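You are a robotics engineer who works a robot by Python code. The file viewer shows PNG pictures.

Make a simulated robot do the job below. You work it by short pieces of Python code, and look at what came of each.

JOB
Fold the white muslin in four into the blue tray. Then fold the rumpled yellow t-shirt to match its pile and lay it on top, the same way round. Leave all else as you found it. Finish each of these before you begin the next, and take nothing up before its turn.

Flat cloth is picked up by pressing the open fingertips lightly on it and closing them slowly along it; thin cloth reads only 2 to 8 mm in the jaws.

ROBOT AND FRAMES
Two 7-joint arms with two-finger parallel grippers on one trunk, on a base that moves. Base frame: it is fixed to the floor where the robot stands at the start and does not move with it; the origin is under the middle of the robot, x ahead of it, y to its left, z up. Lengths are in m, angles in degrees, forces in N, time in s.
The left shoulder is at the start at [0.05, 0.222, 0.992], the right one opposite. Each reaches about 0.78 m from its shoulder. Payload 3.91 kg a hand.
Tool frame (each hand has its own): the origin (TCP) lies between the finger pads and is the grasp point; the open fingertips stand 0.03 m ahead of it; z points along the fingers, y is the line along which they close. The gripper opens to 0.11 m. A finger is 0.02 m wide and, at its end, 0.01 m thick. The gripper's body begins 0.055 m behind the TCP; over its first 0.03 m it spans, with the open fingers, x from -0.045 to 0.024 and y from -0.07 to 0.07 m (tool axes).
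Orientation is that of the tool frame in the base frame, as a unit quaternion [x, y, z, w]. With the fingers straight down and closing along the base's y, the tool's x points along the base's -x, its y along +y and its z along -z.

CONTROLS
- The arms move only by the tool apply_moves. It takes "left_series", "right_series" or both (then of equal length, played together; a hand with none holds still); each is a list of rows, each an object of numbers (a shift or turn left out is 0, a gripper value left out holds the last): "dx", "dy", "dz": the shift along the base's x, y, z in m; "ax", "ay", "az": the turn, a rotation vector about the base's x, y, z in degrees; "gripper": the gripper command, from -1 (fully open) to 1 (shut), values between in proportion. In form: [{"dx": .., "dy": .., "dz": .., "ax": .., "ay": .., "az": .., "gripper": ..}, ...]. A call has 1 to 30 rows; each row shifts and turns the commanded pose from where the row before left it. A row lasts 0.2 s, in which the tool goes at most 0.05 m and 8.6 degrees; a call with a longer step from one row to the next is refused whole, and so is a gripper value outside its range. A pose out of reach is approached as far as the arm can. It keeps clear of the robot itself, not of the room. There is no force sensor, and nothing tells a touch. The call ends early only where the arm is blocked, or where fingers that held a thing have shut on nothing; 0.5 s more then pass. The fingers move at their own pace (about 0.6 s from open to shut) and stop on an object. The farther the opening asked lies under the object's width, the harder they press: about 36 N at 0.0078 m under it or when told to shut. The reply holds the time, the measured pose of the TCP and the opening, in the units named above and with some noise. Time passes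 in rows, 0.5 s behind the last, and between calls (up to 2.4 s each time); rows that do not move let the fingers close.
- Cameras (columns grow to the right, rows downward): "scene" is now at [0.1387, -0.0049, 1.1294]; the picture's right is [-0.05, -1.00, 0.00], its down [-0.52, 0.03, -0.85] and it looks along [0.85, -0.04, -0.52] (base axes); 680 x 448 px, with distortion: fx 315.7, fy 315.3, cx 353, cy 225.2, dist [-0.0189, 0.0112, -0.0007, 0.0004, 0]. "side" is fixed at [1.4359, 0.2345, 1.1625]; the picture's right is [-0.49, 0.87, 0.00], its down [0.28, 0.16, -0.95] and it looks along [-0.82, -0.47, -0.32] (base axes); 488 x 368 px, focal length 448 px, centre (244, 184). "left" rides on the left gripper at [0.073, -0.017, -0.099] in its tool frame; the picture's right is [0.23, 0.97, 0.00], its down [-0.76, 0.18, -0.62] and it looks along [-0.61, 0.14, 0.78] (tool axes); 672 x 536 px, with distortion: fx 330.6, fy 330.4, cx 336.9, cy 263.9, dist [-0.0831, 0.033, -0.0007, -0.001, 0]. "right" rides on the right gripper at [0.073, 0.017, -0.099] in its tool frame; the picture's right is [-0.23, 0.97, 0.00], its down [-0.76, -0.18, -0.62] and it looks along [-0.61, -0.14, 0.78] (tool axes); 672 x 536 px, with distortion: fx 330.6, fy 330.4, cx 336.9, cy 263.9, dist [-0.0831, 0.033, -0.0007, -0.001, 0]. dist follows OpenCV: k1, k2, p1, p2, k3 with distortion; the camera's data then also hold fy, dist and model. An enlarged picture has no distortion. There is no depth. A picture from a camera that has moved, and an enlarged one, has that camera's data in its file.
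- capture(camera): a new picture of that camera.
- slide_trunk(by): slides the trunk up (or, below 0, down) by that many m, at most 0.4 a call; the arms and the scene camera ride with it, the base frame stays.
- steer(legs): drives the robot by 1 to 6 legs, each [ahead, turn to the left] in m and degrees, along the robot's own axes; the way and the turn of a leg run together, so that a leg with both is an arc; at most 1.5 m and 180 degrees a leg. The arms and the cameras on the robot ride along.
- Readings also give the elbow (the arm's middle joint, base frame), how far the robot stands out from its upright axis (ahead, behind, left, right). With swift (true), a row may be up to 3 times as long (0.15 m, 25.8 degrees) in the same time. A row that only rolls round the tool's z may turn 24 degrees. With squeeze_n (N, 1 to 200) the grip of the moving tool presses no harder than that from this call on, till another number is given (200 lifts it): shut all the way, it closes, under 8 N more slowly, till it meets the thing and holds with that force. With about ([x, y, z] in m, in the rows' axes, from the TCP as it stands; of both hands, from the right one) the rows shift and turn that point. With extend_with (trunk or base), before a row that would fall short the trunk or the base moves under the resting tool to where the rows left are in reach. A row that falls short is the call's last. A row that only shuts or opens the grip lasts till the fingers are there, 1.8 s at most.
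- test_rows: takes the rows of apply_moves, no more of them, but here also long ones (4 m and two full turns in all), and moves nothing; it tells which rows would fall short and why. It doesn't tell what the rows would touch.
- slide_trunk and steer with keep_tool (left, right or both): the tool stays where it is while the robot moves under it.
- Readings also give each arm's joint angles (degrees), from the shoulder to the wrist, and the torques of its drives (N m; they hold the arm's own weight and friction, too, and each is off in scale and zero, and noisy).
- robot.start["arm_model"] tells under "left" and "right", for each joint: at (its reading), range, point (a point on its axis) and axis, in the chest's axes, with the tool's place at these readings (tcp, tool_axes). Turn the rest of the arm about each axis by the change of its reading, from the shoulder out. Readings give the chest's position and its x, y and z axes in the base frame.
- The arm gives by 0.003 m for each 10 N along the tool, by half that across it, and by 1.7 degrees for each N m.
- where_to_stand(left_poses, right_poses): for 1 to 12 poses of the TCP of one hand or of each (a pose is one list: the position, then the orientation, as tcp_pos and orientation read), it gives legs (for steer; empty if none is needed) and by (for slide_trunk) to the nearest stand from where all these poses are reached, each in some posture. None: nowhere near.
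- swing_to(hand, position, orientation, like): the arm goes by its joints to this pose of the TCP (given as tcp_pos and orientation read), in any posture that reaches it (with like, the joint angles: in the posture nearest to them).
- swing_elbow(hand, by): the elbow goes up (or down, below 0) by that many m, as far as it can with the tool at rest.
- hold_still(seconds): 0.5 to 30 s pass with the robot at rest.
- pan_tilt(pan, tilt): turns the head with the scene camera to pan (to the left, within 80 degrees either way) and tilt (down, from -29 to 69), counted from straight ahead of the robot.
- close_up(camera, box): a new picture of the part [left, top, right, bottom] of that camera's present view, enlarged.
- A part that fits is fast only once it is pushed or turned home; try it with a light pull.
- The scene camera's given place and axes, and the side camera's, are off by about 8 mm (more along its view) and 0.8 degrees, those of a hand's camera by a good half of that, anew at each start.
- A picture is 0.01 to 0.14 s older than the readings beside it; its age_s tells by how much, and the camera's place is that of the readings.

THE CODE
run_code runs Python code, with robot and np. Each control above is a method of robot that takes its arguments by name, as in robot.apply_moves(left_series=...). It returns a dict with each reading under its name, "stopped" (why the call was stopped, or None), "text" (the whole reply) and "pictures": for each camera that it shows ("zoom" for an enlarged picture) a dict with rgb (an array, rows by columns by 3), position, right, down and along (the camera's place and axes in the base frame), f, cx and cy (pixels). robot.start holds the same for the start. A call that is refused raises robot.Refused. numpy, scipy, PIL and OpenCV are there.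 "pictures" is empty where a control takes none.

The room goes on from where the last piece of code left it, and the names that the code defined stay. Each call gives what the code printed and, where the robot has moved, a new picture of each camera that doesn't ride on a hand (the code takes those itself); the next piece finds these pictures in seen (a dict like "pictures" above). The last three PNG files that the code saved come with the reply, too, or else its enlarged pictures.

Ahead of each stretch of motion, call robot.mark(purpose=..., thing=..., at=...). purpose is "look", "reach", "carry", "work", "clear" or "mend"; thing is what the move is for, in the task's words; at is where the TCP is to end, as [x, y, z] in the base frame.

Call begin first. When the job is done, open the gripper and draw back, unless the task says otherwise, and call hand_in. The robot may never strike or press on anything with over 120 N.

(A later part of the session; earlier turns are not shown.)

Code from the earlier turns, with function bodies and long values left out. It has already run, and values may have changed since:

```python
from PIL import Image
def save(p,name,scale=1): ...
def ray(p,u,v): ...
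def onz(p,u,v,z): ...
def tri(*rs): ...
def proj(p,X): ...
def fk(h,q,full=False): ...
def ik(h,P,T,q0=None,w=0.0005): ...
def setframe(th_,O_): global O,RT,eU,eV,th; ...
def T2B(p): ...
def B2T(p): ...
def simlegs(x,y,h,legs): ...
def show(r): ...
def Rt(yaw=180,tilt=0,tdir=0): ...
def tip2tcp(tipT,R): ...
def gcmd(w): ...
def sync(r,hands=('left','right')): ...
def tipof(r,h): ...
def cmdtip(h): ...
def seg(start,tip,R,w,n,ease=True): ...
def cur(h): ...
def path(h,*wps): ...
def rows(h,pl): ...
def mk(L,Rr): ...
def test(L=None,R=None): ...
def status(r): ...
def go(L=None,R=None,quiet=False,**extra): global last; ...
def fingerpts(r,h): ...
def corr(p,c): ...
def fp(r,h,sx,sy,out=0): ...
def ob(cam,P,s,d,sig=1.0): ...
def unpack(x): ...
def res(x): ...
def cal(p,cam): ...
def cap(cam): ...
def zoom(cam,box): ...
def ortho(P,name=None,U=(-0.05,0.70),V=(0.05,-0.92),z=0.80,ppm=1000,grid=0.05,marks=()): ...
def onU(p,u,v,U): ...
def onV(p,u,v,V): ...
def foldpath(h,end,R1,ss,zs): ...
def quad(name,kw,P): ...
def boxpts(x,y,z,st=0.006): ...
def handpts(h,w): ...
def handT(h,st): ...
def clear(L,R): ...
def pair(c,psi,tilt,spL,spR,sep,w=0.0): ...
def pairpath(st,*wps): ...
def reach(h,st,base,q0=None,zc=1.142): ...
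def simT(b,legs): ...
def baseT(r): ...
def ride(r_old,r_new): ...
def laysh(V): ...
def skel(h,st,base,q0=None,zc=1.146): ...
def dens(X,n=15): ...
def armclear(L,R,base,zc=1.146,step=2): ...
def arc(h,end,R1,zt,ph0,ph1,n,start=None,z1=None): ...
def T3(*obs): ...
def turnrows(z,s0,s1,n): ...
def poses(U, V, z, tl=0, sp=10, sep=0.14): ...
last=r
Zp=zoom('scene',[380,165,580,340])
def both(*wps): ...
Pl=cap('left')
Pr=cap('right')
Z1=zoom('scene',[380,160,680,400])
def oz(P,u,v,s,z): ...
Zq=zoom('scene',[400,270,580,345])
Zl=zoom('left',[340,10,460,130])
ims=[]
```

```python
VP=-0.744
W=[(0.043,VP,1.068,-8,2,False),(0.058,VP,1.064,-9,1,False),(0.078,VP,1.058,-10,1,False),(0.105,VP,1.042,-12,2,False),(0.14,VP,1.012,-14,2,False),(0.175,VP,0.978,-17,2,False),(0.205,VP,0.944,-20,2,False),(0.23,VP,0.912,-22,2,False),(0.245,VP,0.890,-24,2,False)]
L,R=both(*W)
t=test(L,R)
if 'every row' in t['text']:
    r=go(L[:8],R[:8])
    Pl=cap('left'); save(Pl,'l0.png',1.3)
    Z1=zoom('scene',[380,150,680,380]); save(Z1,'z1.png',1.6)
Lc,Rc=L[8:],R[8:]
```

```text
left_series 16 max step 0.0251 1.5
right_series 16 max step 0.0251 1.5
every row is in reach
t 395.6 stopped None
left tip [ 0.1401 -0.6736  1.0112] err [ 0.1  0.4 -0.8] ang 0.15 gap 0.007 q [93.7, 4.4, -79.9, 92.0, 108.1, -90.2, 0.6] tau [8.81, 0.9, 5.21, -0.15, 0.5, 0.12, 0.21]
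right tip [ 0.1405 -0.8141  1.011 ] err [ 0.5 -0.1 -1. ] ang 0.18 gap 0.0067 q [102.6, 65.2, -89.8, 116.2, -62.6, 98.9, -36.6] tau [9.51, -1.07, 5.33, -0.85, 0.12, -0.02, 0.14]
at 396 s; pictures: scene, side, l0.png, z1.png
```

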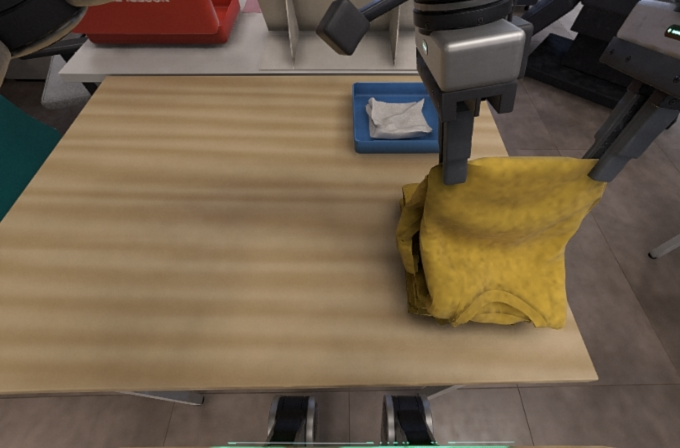

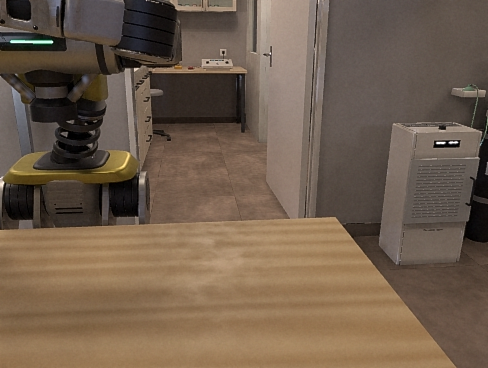

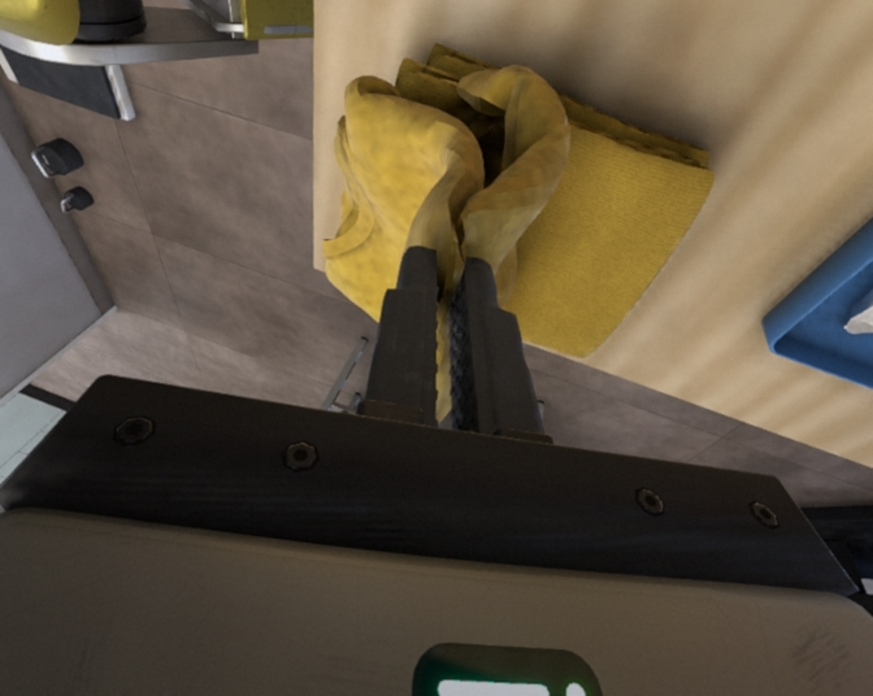

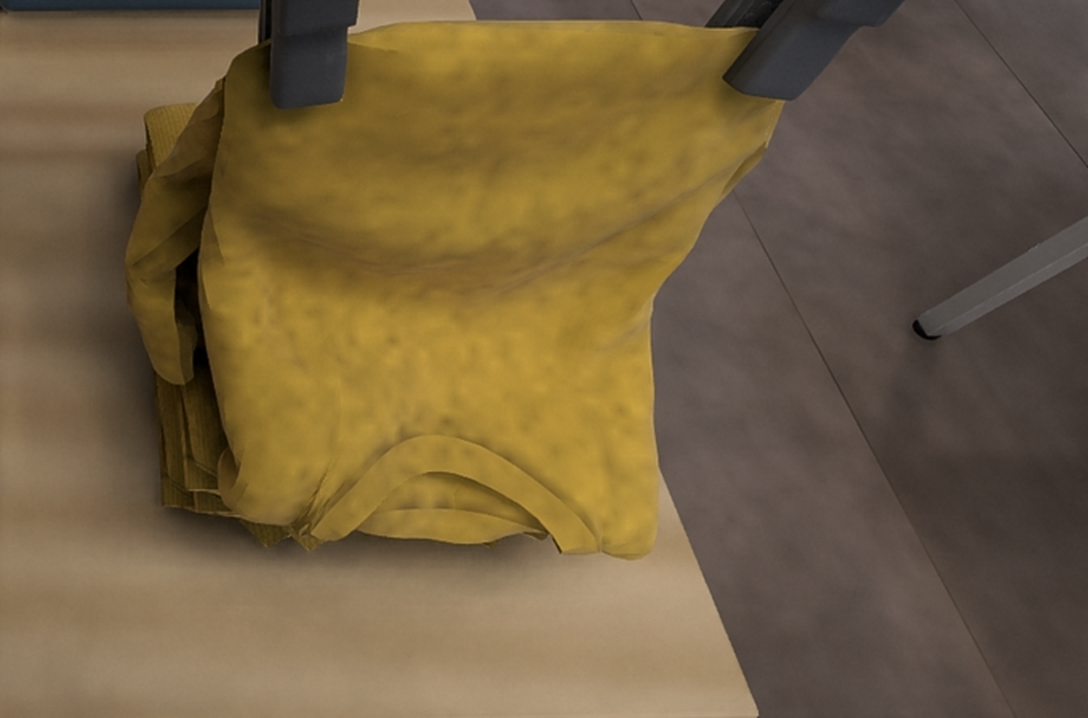

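```python
r=go(Lc,Rc)
Pl=cap('left'); save(Pl,'l0.png',1.3)
Pr=cap('right')
Z1=zoom('scene',[360,130,640,360]); save(Z1,'z1.png',1.6)
kw=dict(U=(0.0,0.30),V=(-0.62,-0.88),ppm=1700,grid=0.02,z=0.875)
Image.fromarray(np.hstack([ortho(Z1,None,**kw),ortho(Pl,None,**kw),ortho(Pr,None,**kw)])).save('q.png')
```

```text
t 398.2 stopped None
left tip [ 0.2449 -0.6739  0.8896] err [-0.1  0.1 -0.4] ang 0.15 gap 0.007 q [81.0, -5.7, -86.3, 50.7, 105.7, -92.4, -32.7] tau [10.09, -0.43, 4.03, 1.17, 0.61, -0.1, 0.21]
right tip [ 0.2453 -0.8134  0.8897] err [ 0.3  0.6 -0.3] ang 0.31 gap 0.0067 q [86.6, 44.1, -95.9, 78.8, -69.3, 96.3, -56.4] tau [13.78, 0.57, 5.34, 0.35, 0.19, 0.13, 0.15]
at 398 s; pictures: scene, side, l0.png, z1.png, q.png
```

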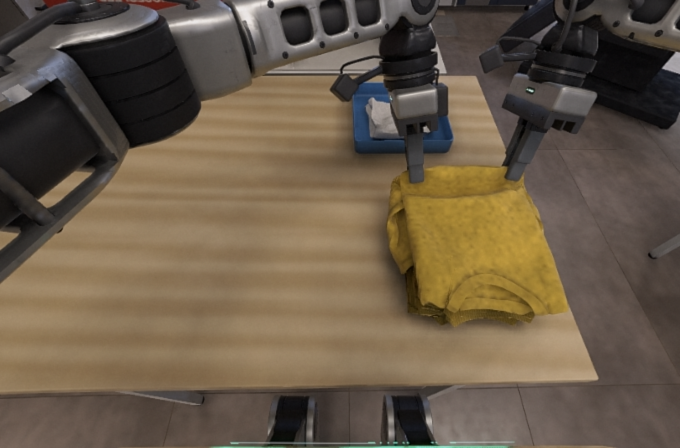

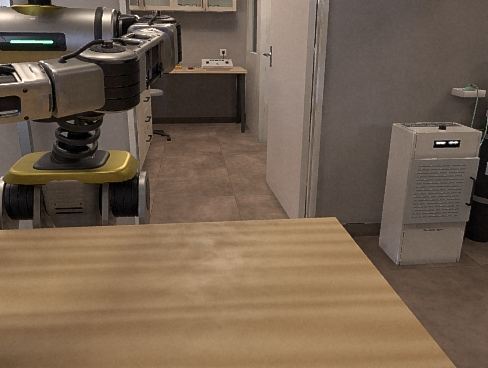

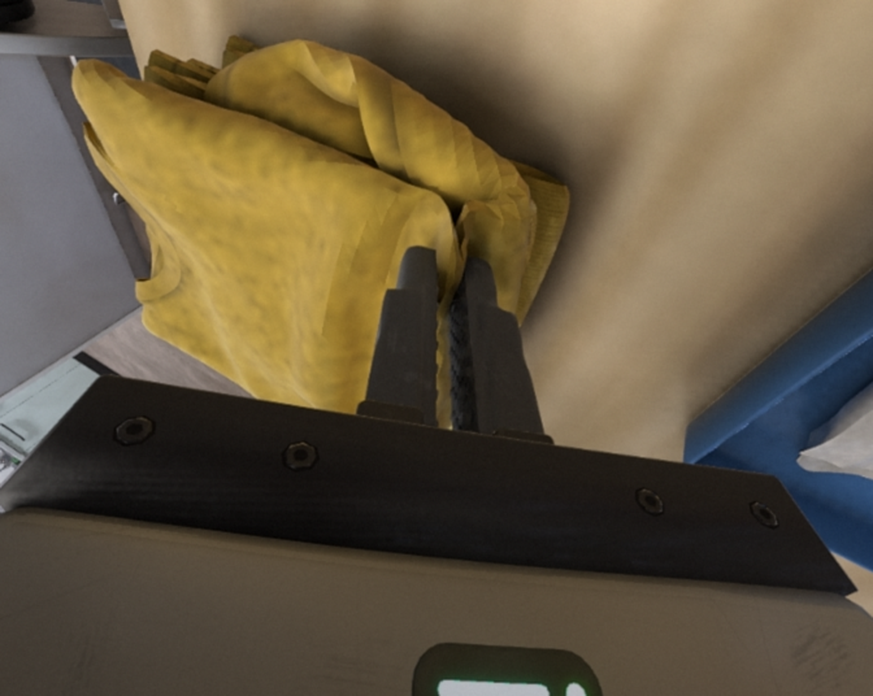

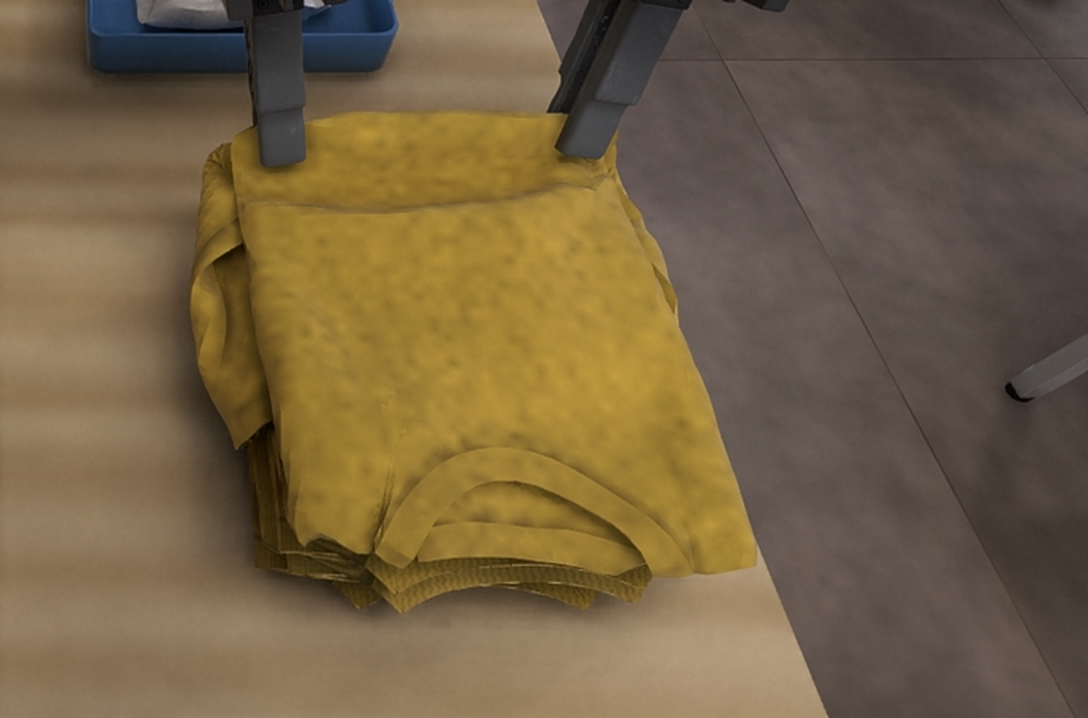

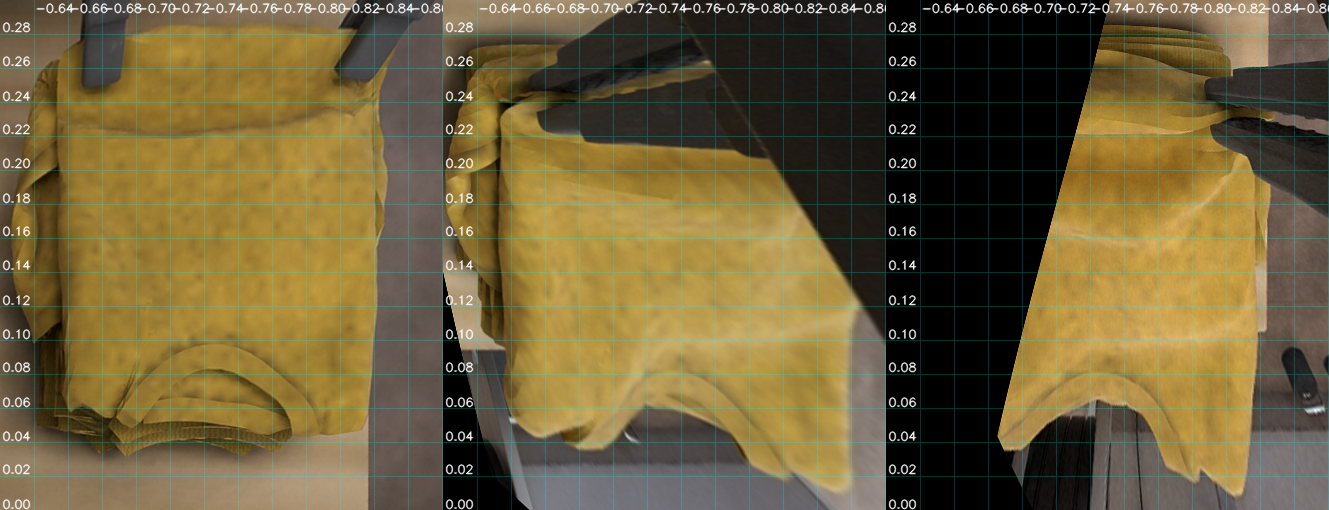

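```python
Za=zoom('scene',[370,160,470,330]); save(Za,'z1.png',1.8)
Zb=zoom('left',[100,0,460,260]); save(Zb,'z2.png',1.6)
save(Pr,'r0.png',1.3)
```

```text
at 398 s; pictures: z1.png, z2.png, r0.png
```

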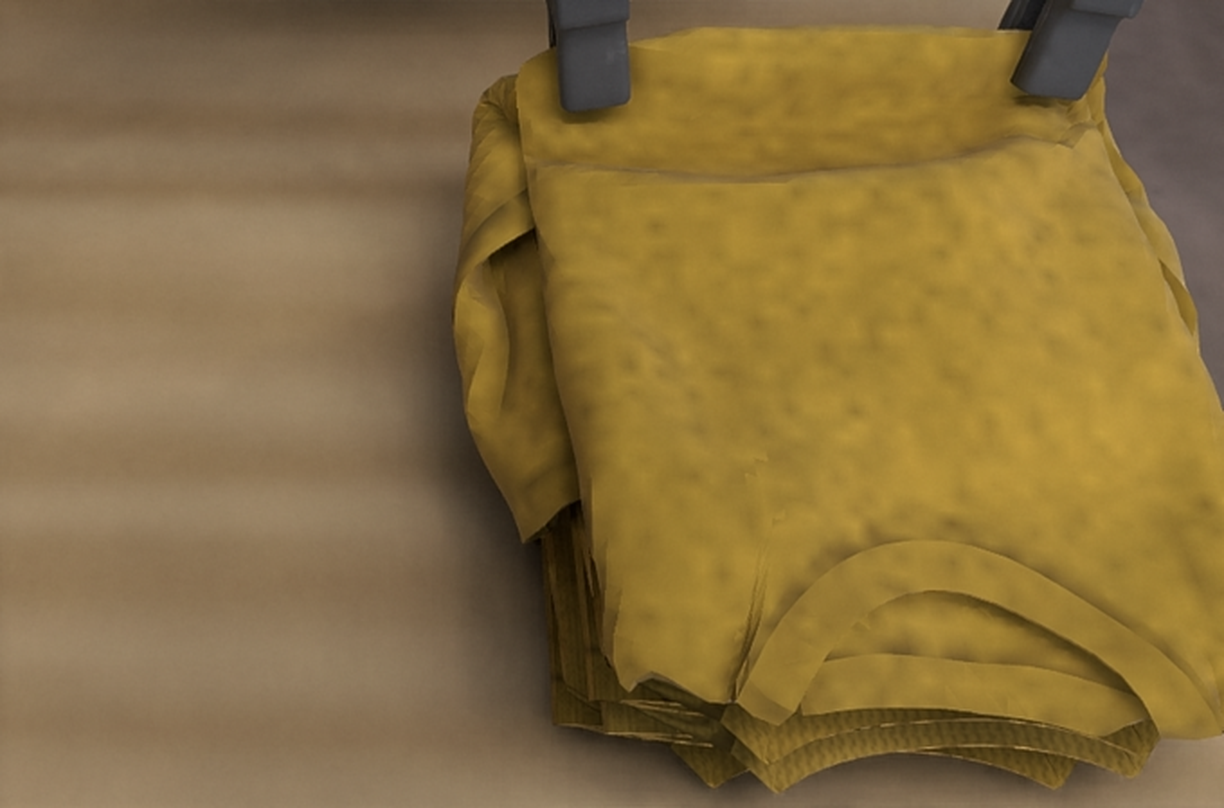

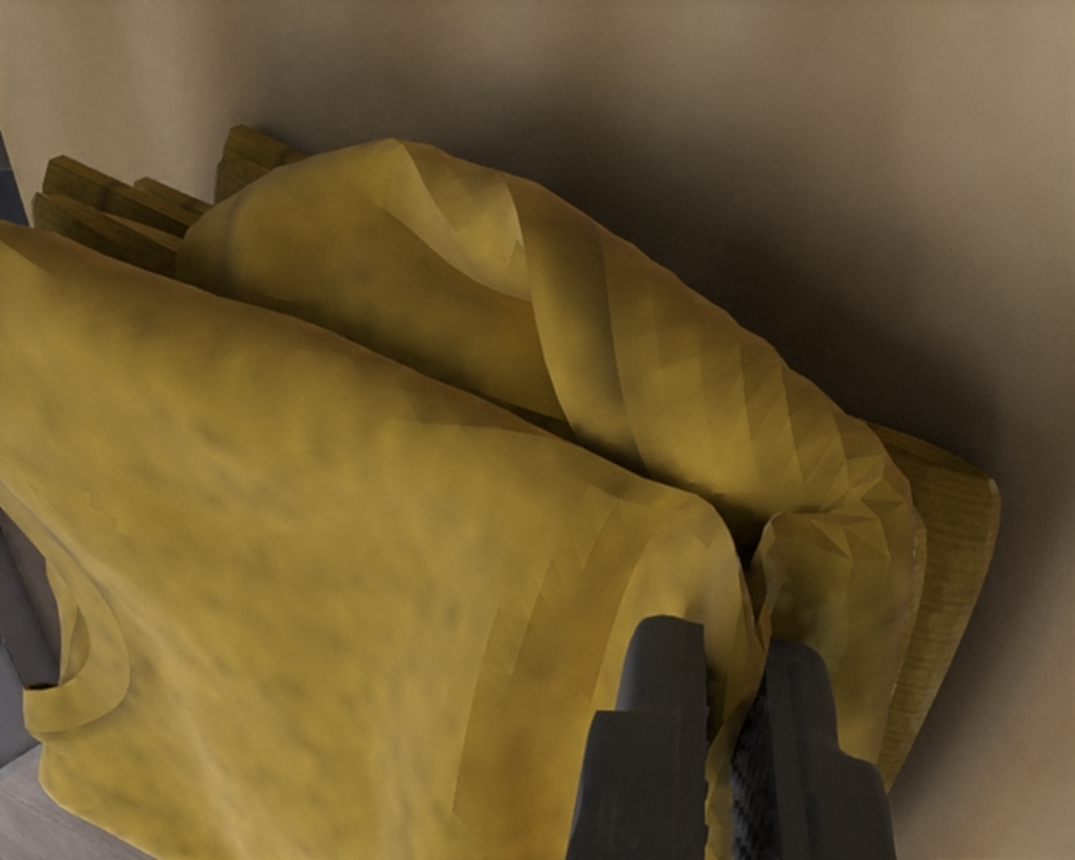

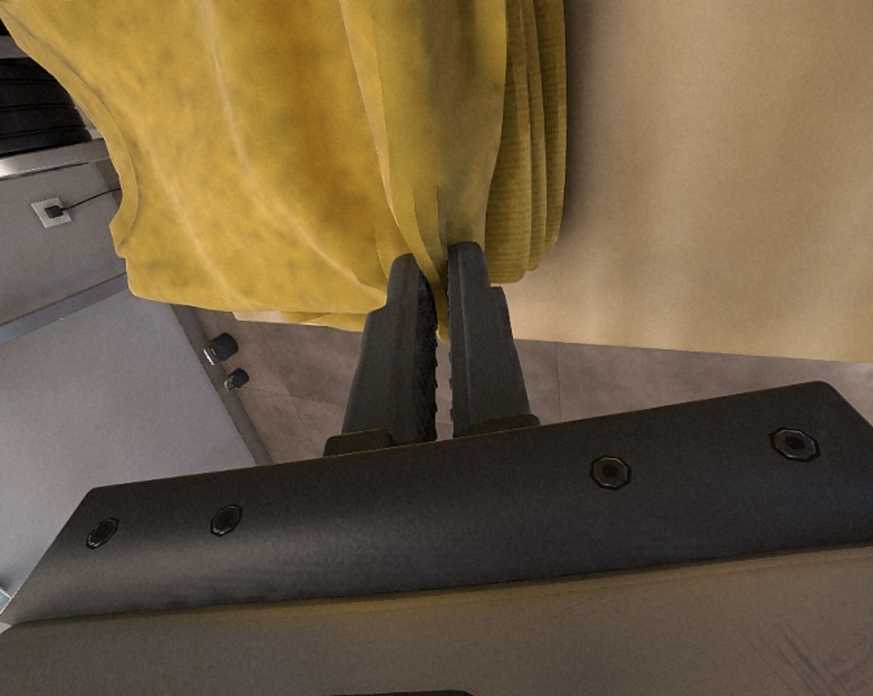

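```python
robot.mark(purpose="mend",thing="yellow t-shirt onto its pile",at=[float(x) for x in tip2tcp(np.array([0.25,-0.676,0.877]),Rt(90,20,180))])
W=[(0.21,VP,0.955,-20,2,False),(0.15,VP,1.025,-15,3,False),(0.09,VP,1.075,-11,3,False),(0.055,VP,1.085,-9,2,False),(0.036,VP,1.078,-9,2,False),(0.034,VP,1.045,-10,2,False)]
L,R=both(*W)
t=test(L,R)
if 'every row' in t['text']:
    r=go(L,R)
    Pl=cap('left'); save(Pl,'l0.png',1.3)
    Pr=cap('right'); save(Pr,'r0.png',1.3)
    Z1=zoom('scene',[360,170,680,400]); save(Z1,'z1.png',1.6)
```

```text
left_series 14 max step 0.0377 2.0
right_series 14 max step 0.0377 2.0
every row is in reach
t 401.4 stopped None
left tip [ 0.0348 -0.6741  1.0452] err [ 0.8 -0.1  0.2] ang 0.21 gap 0.007 q [101.2, 1.6, -76.3, 110.4, 111.0, -86.0, 22.6] tau [6.75, 0.98, 4.93, -1.61, 0.32, 0.23, 0.12]
right tip [ 0.0342 -0.8133  1.0447] err [ 0.2  0.7 -0.3] ang 0.22 gap 0.0067 q [110.4, 79.7, -81.9, 138.9, -51.9, 100.8, -25.3] tau [5.58, -2.18, 3.54, -1.99, 0.17, -0.08, 0.08]
at 402 s; pictures: scene, side, l0.png, r0.png, z1.png
```

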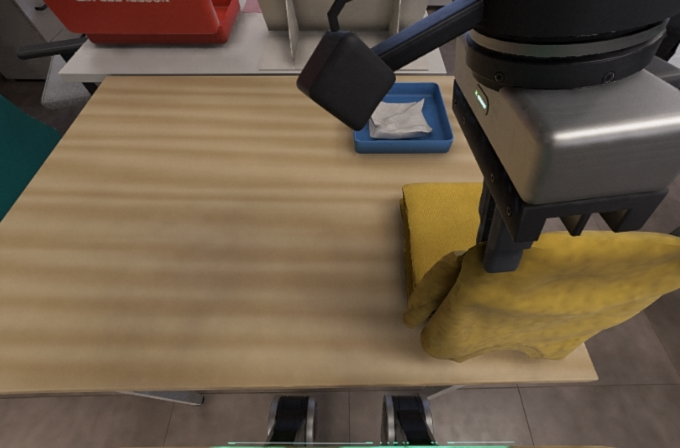

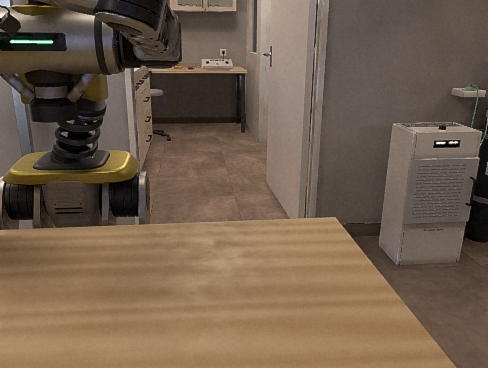

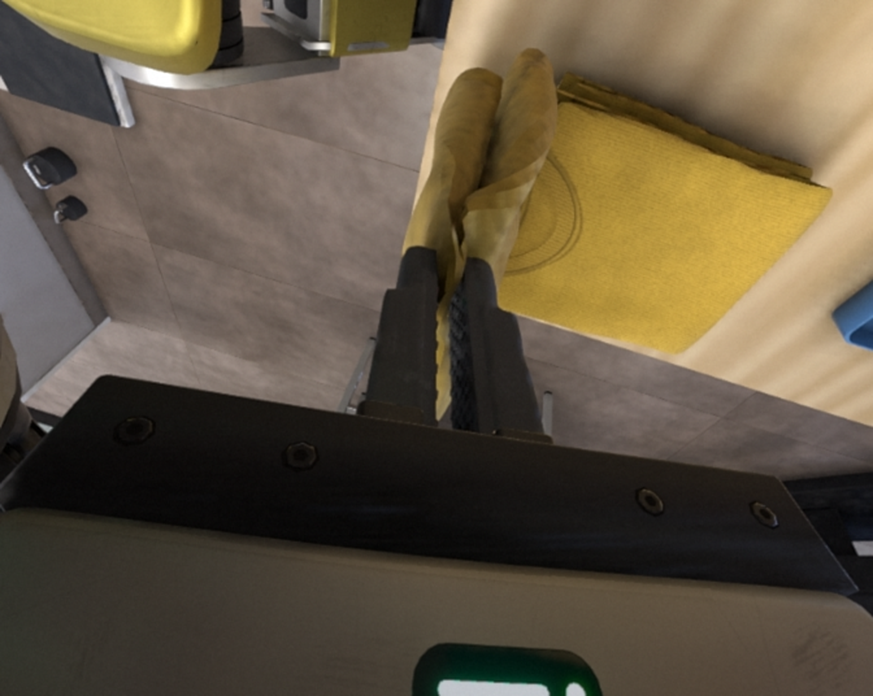

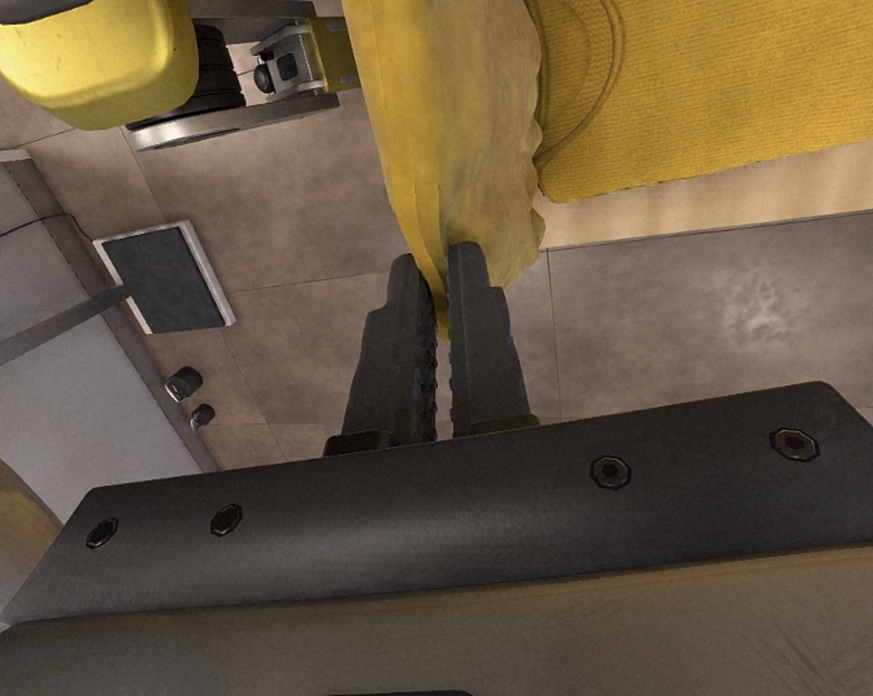

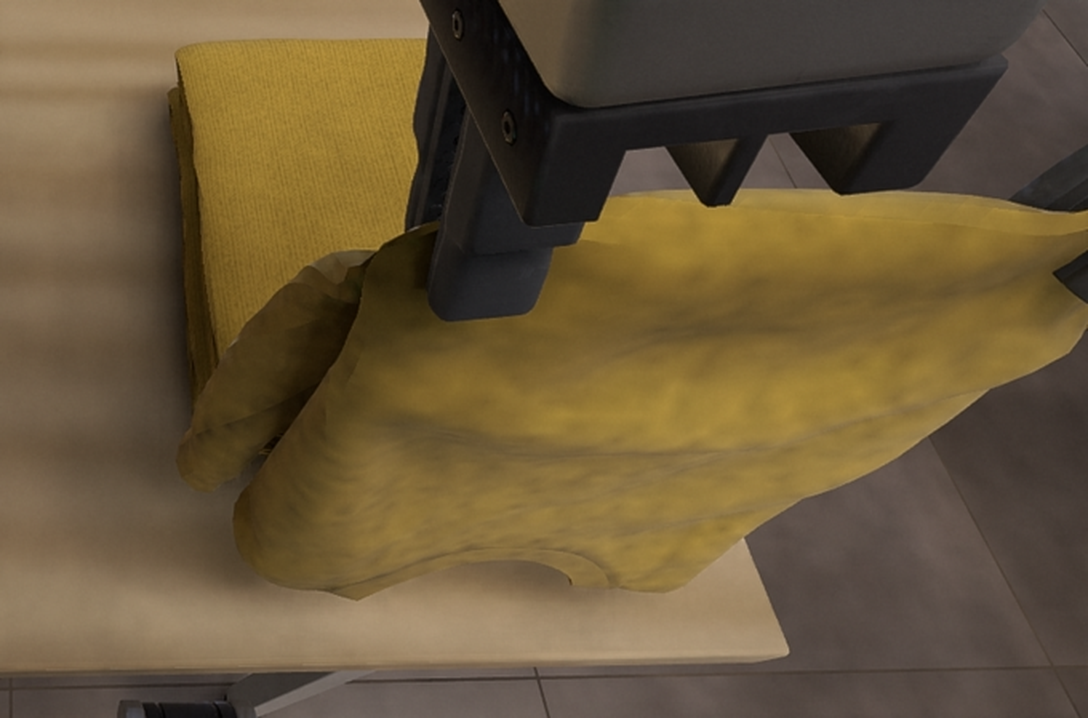

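```python
VP=-0.745
W=[(0.040,VP,1.027,-10,1,False),(0.062,VP,1.024,-11,1,False),(0.090,VP,1.018,-13,2,False),(0.125,VP,0.997,-15,2,False),(0.16,VP,0.969,-18,2,False),(0.193,VP,0.940,-21,2,False),(0.222,VP,0.912,-23,2,False),(0.246,VP,0.890,-25,2,False)]
L,R=both(*W)
t=test(L,R)
if 'every row' in t['text']:
    r=go(L[:8],R[:8])
    Pl=cap('left'); save(Pl,'l0.png',1.3)
    Z1=zoom('scene',[360,150,660,380]); save(Z1,'z1.png',1.6)
Lc,Rc=L[8:],R[8:]
```

```text
left_series 14 max step 0.0231 1.5
right_series 14 max step 0.0231 1.5
every row is in reach
t 404.0 stopped None
left tip [ 0.1606 -0.6742  0.9687] err [ 0.6  0.8 -0.3] ang 0.22 gap 0.007 q [89.1, 4.1, -83.8, 85.6, 107.6, -88.2, -6.8] tau [9.22, 0.09, 5.29, 0.03, 0.5, 0.18, 0.2]
right tip [ 0.16   -0.8142  0.9684] err [ 0.   0.8 -0.6] ang 0.3 gap 0.0067 q [96.4, 61.4, -92.7, 109.6, -65.8, 96.4, -41.4] tau [9.76, -0.38, 5.43, -0.32, 0.19, -0.01, 0.14]
at 405 s; pictures: scene, side, l0.png, z1.png
```

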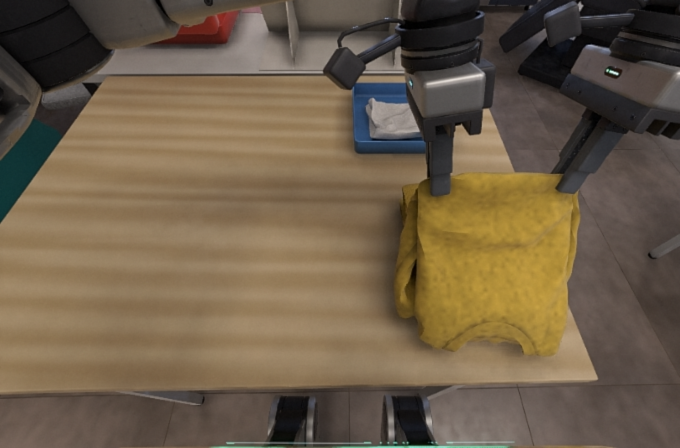

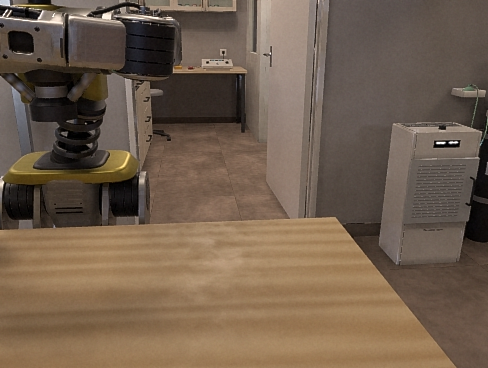

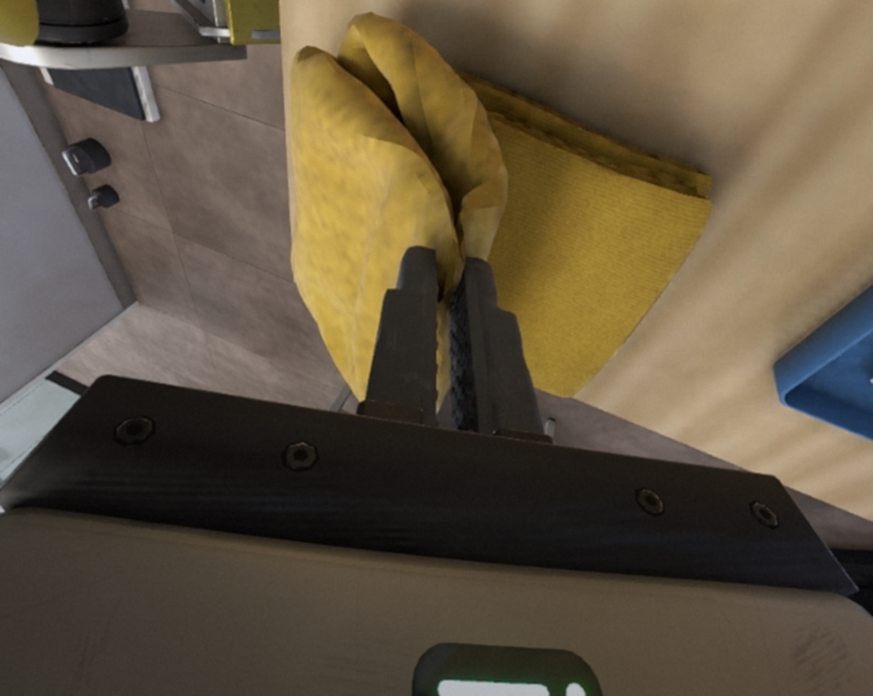

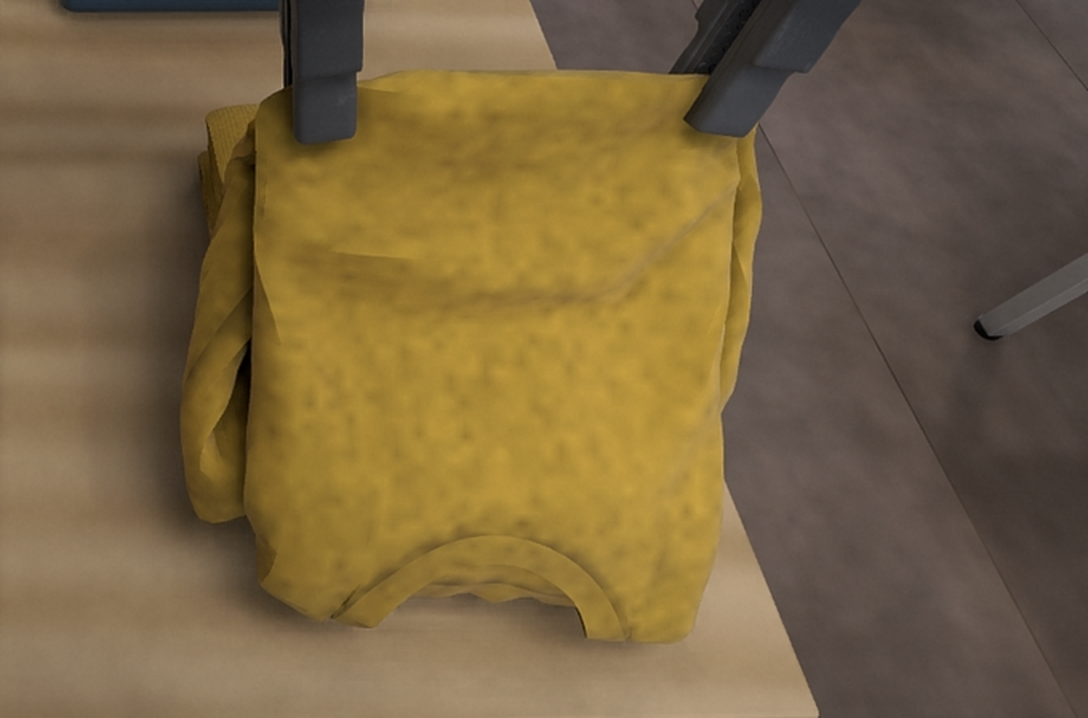

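```python
r=go(Lc,Rc)
Pl=cap('left'); save(Pl,'l0.png',1.3)
Pr=cap('right')
Z1=zoom('scene',[360,130,640,360]); save(Z1,'z1.png',1.6)
kw=dict(U=(0.0,0.30),V=(-0.62,-0.88),ppm=1700,grid=0.02,z=0.875)
Image.fromarray(np.hstack([ortho(Z1,None,**kw),ortho(Pl,None,**kw),ortho(Pr,None,**kw)])).save('q.png')
```

```text
t 406.3 stopped None
left tip [ 0.2452 -0.6751  0.8901] err [-0.8 -0.1  0.1] ang 0.01 gap 0.007 q [80.9, -6.7, -86.0, 48.3, 106.2, -93.5, -33.7] tau [10.07, 0.16, 3.59, 1.19, 0.57, -0.07, 0.16]
right tip [ 0.2458 -0.8142  0.8898] err [-0.2  0.8 -0.2] ang 0.31 gap 0.0067 q [87.6, 43.2, -97.9, 77.1, -67.6, 96.5, -57.8] tau [13.66, 0.44, 5.38, 0.0, 0.19, 0.12, 0.13]
at 406 s; pictures: scene, side, l0.png, z1.png, q.png
```

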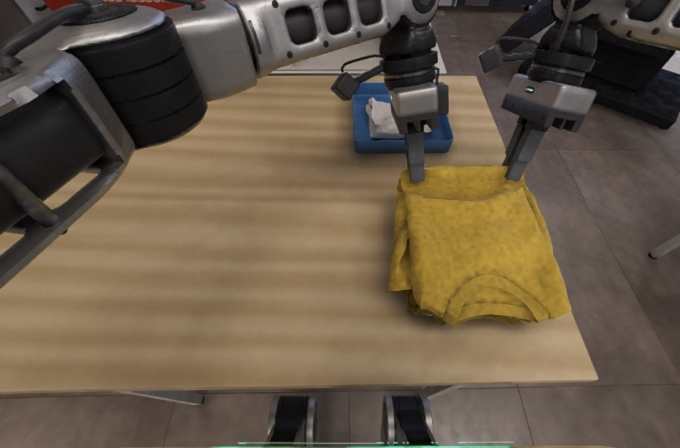

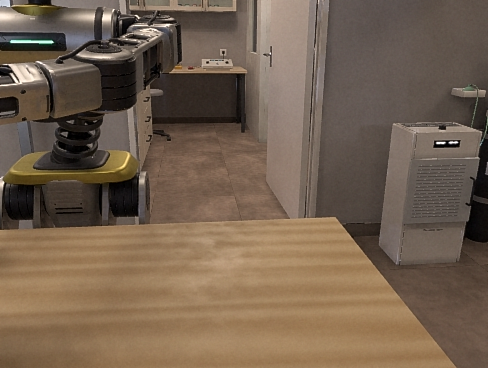

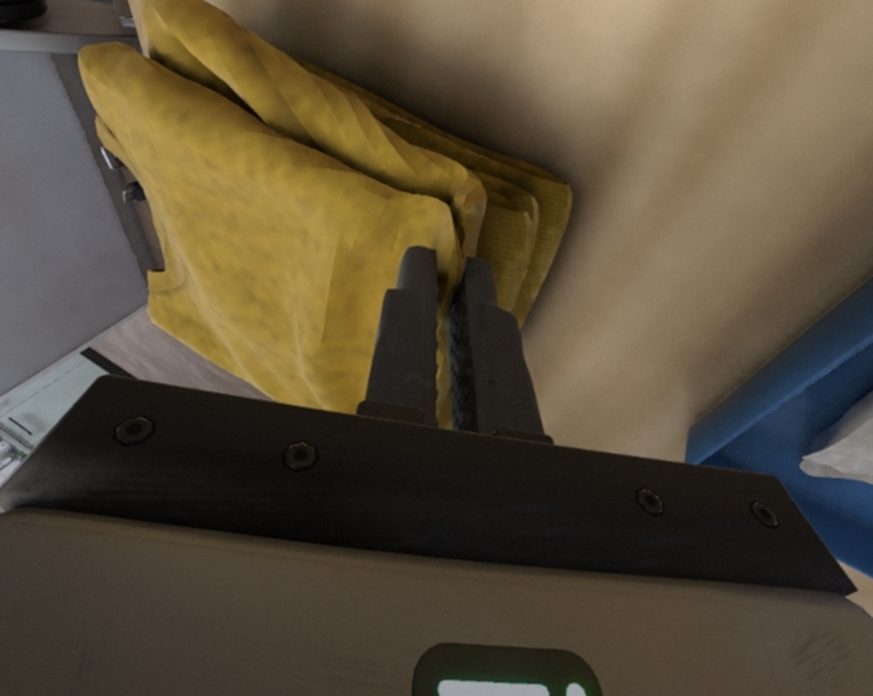

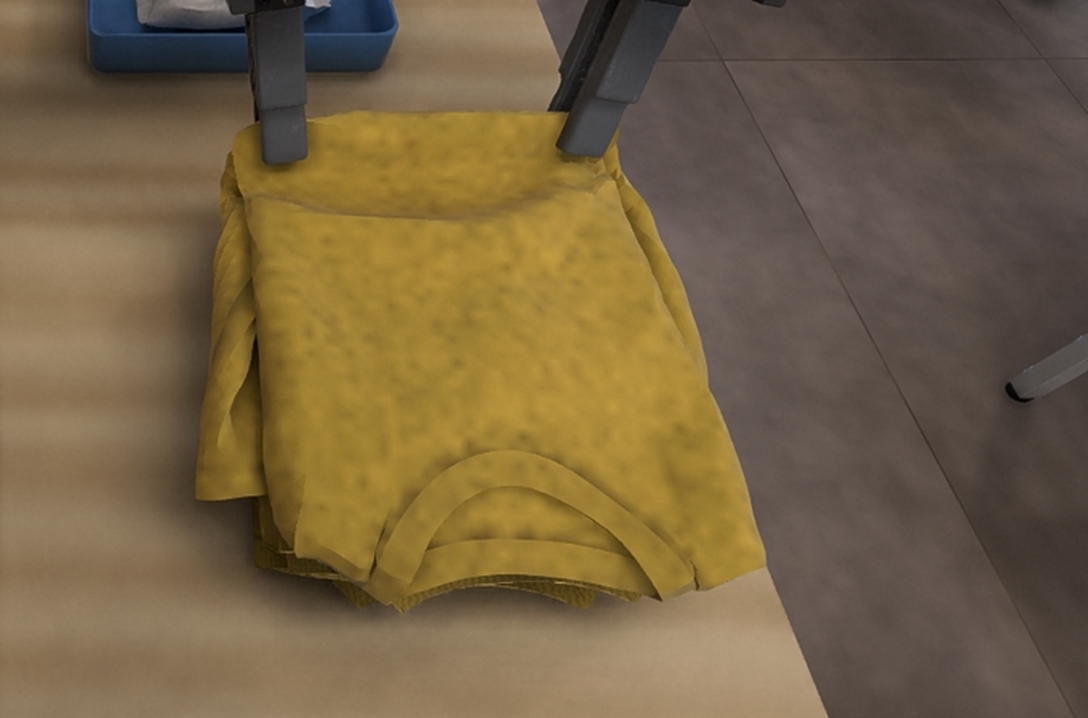

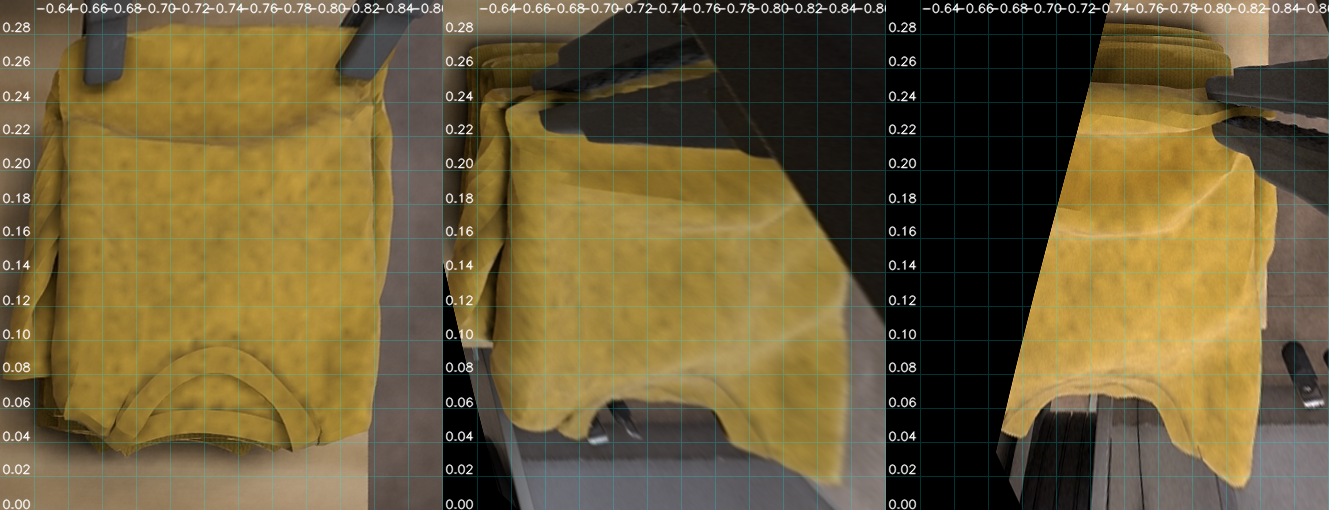

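```python
def both2(*wps):
    WL=[];WR=[]
    for U,V,z,tl,w,n in wps:
        l,r_=poses(U,V,z,tl,10,0.140)
        WL.append((l[0],l[1],w,n,False));WR.append((r_[0],r_[1],w,n,False))
    return path('left',*WL),path('right',*WR)
L,R=both2((0.253,VP,0.879,-25,0.0,2),(0.255,VP,0.878,-25,0.009,1),(0.268,VP,0.874,-22,0.034,3),(0.290,VP,0.879,-15,0.036,2),(0.298,VP,0.915,-10,0.036,2))
t=test(L,R)
if 'every row' in t['text']:
    r=go(L[:6],R[:6],quiet=True)
    robot.mark(purpose="clear",thing="yellow t-shirt on its pile",at=[float(x) for x in tip2tcp(L[-1][0],L[-1][1])])
    r=go(L[6:],R[6:])
    Pl=cap('left'); save(Pl,'l0.png',1.3)
    Pr=cap('right'); save(Pr,'r0.png',1.3)
    Z1=zoom('scene',[360,130,640,360]); save(Z1,'z1.png',1.6)
```

```text
left_series 10 max step 0.0185 3.5
right_series 10 max step 0.0185 3.5
every row is in reach
t 409.3 stopped None
left tip [ 0.2988 -0.6751  0.9153] err [ 0.8 -0.1  0.3] ang 0.25 gap 0.0371 q [87.1, -5.6, -88.4, 50.9, 100.2, -86.6, -32.8] tau [9.71, -0.03, 4.31, 0.43, 0.53, -0.11, 0.08]
right tip [ 0.298  -0.8137  0.9153] err [0.  1.3 0.3] ang 0.31 gap 0.0346 q [91.1, 44.5, -95.1, 79.3, -74.7, 89.0, -57.1] tau [13.38, -0.29, 5.75, -0.43, 0.22, 0.06, 0.07]
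at 409 s; pictures: scene, side, l0.png, r0.png, z1.png
```

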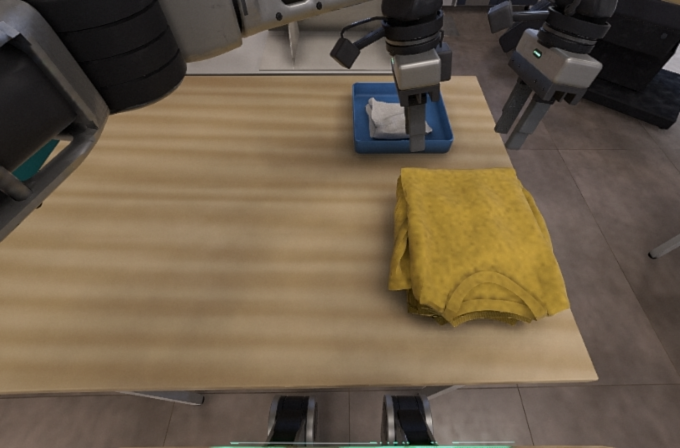

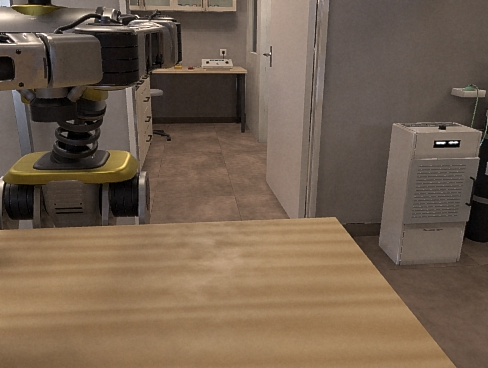

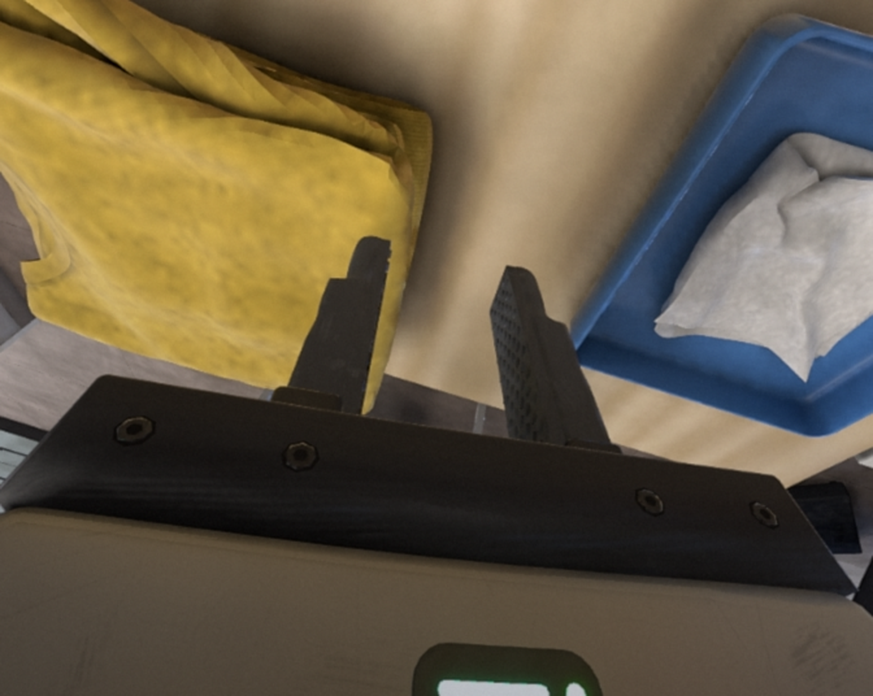

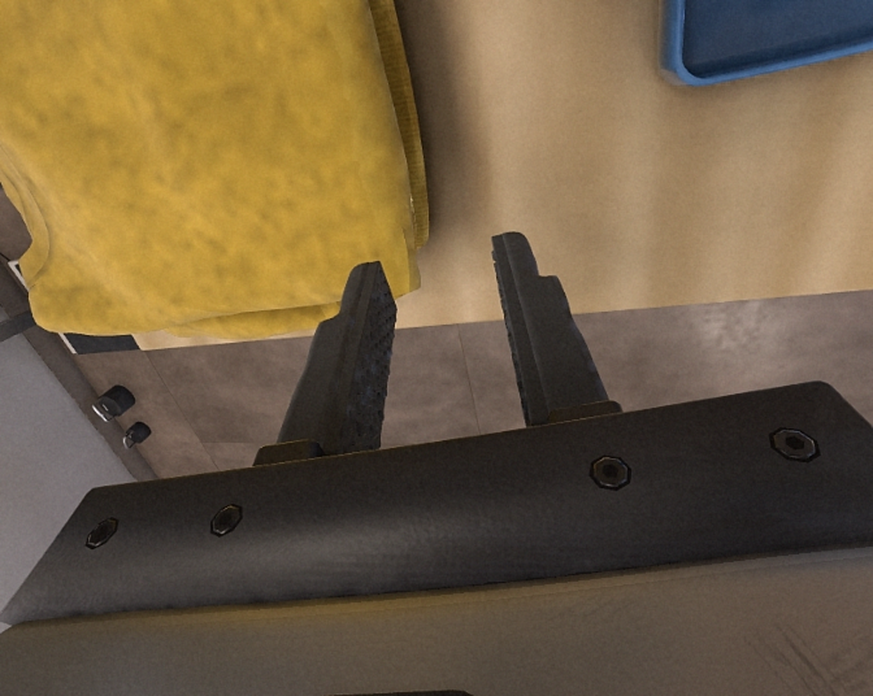

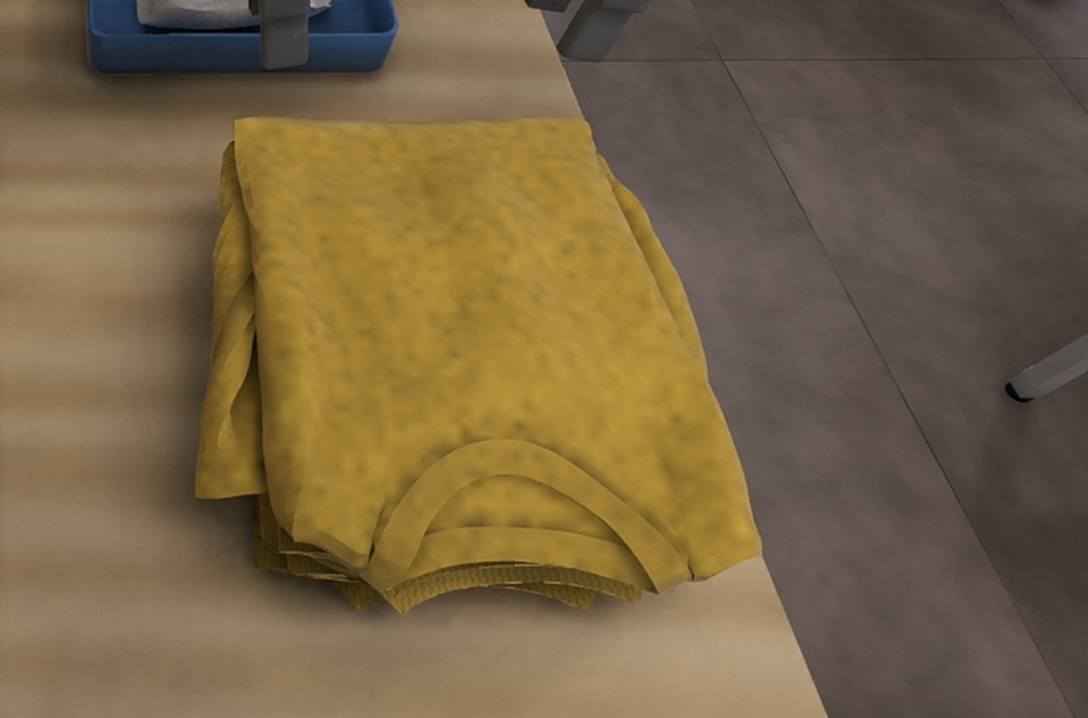

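```python
b=baseT(last)
RT_L=Rt(90,60,-90);RT_R=Rt(180,15,90)
for nm,l,r_ in (('pre',(np.array([0.10,-0.585,0.850]),RT_L,0.0),(np.array([0.10,-0.675,0.935]),RT_R,0.032)),
                ('grip',(np.array([0.10,-0.60,0.848]),RT_L,0.0),(np.array([0.10,-0.662,0.876]),RT_R,0.032)),
                ('lift',(np.array([0.10,-0.64,0.850]),RT_L,0.0),(np.array([0.10,-0.675,0.925]),RT_R,0.0)),
                ('tuck',(np.array([0.10,-0.675,0.882]),RT_L,0.0),(np.array([0.10,-0.675,0.925]),RT_R,0.0))):
    ql,e1,_=reach('left',l,b,zc=1.146);qr,e2,_=reach('right',r_,b,zc=1.146)
    print(nm,ql.round(),round(e1,4),qr.round(),round(e2,4),clear([l],[r_]),armclear([l],[r_],b)[0],'left min z',handT('left',l)[:,2].min().round(3))
L=path('left',([0.22,-0.60,0.915],Rt(90,30,-100),0.02,5,False),([0.10,-0.575,0.858],RT_L,0.0,9))
R=path('right',([0.22,-0.77,0.945],Rt(125,10,110),0.034,5,False),([0.10,-0.675,0.935],RT_R,0.032,9))
print(clear(L,R),min(handT('left',l)[:,2].min() for l in L))
t=test(L,R)
```

```text
pre [ 49.  53. -88. 126.  81. -24. -33.] 0.0 [ 90.  52. -90. 138. -88.  75. -95.] 0.0 [102] [217] left min z 0.818
grip [ 46.  50. -85. 125.  75. -26. -29.] 0.0 [  83.   49.  -97.  136. -101.   70.  -93.] 0.0 [41] [165] left min z 0.816
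lift [ 46.  42. -84. 123.  64. -29. -17.] 0.0 [ 89.  52. -91. 138. -90.  74. -95.] 0.0 [69] [168] left min z 0.818
tuck [ 46.  34. -79. 124.  59. -37.  -8.] 0.0 [ 89.  52. -91. 138. -90.  74. -95.] 0.0 [24] [120] left min z 0.85
[ 45  58  73  90 109 114 122 122 115 110 106 104 103 102] 0.826067332602634
left_series 14 max step 0.0234 4.39
right_series 14 max step 0.0218 7.94
every row is in reach
at 409 s; pictures: scene, side
```

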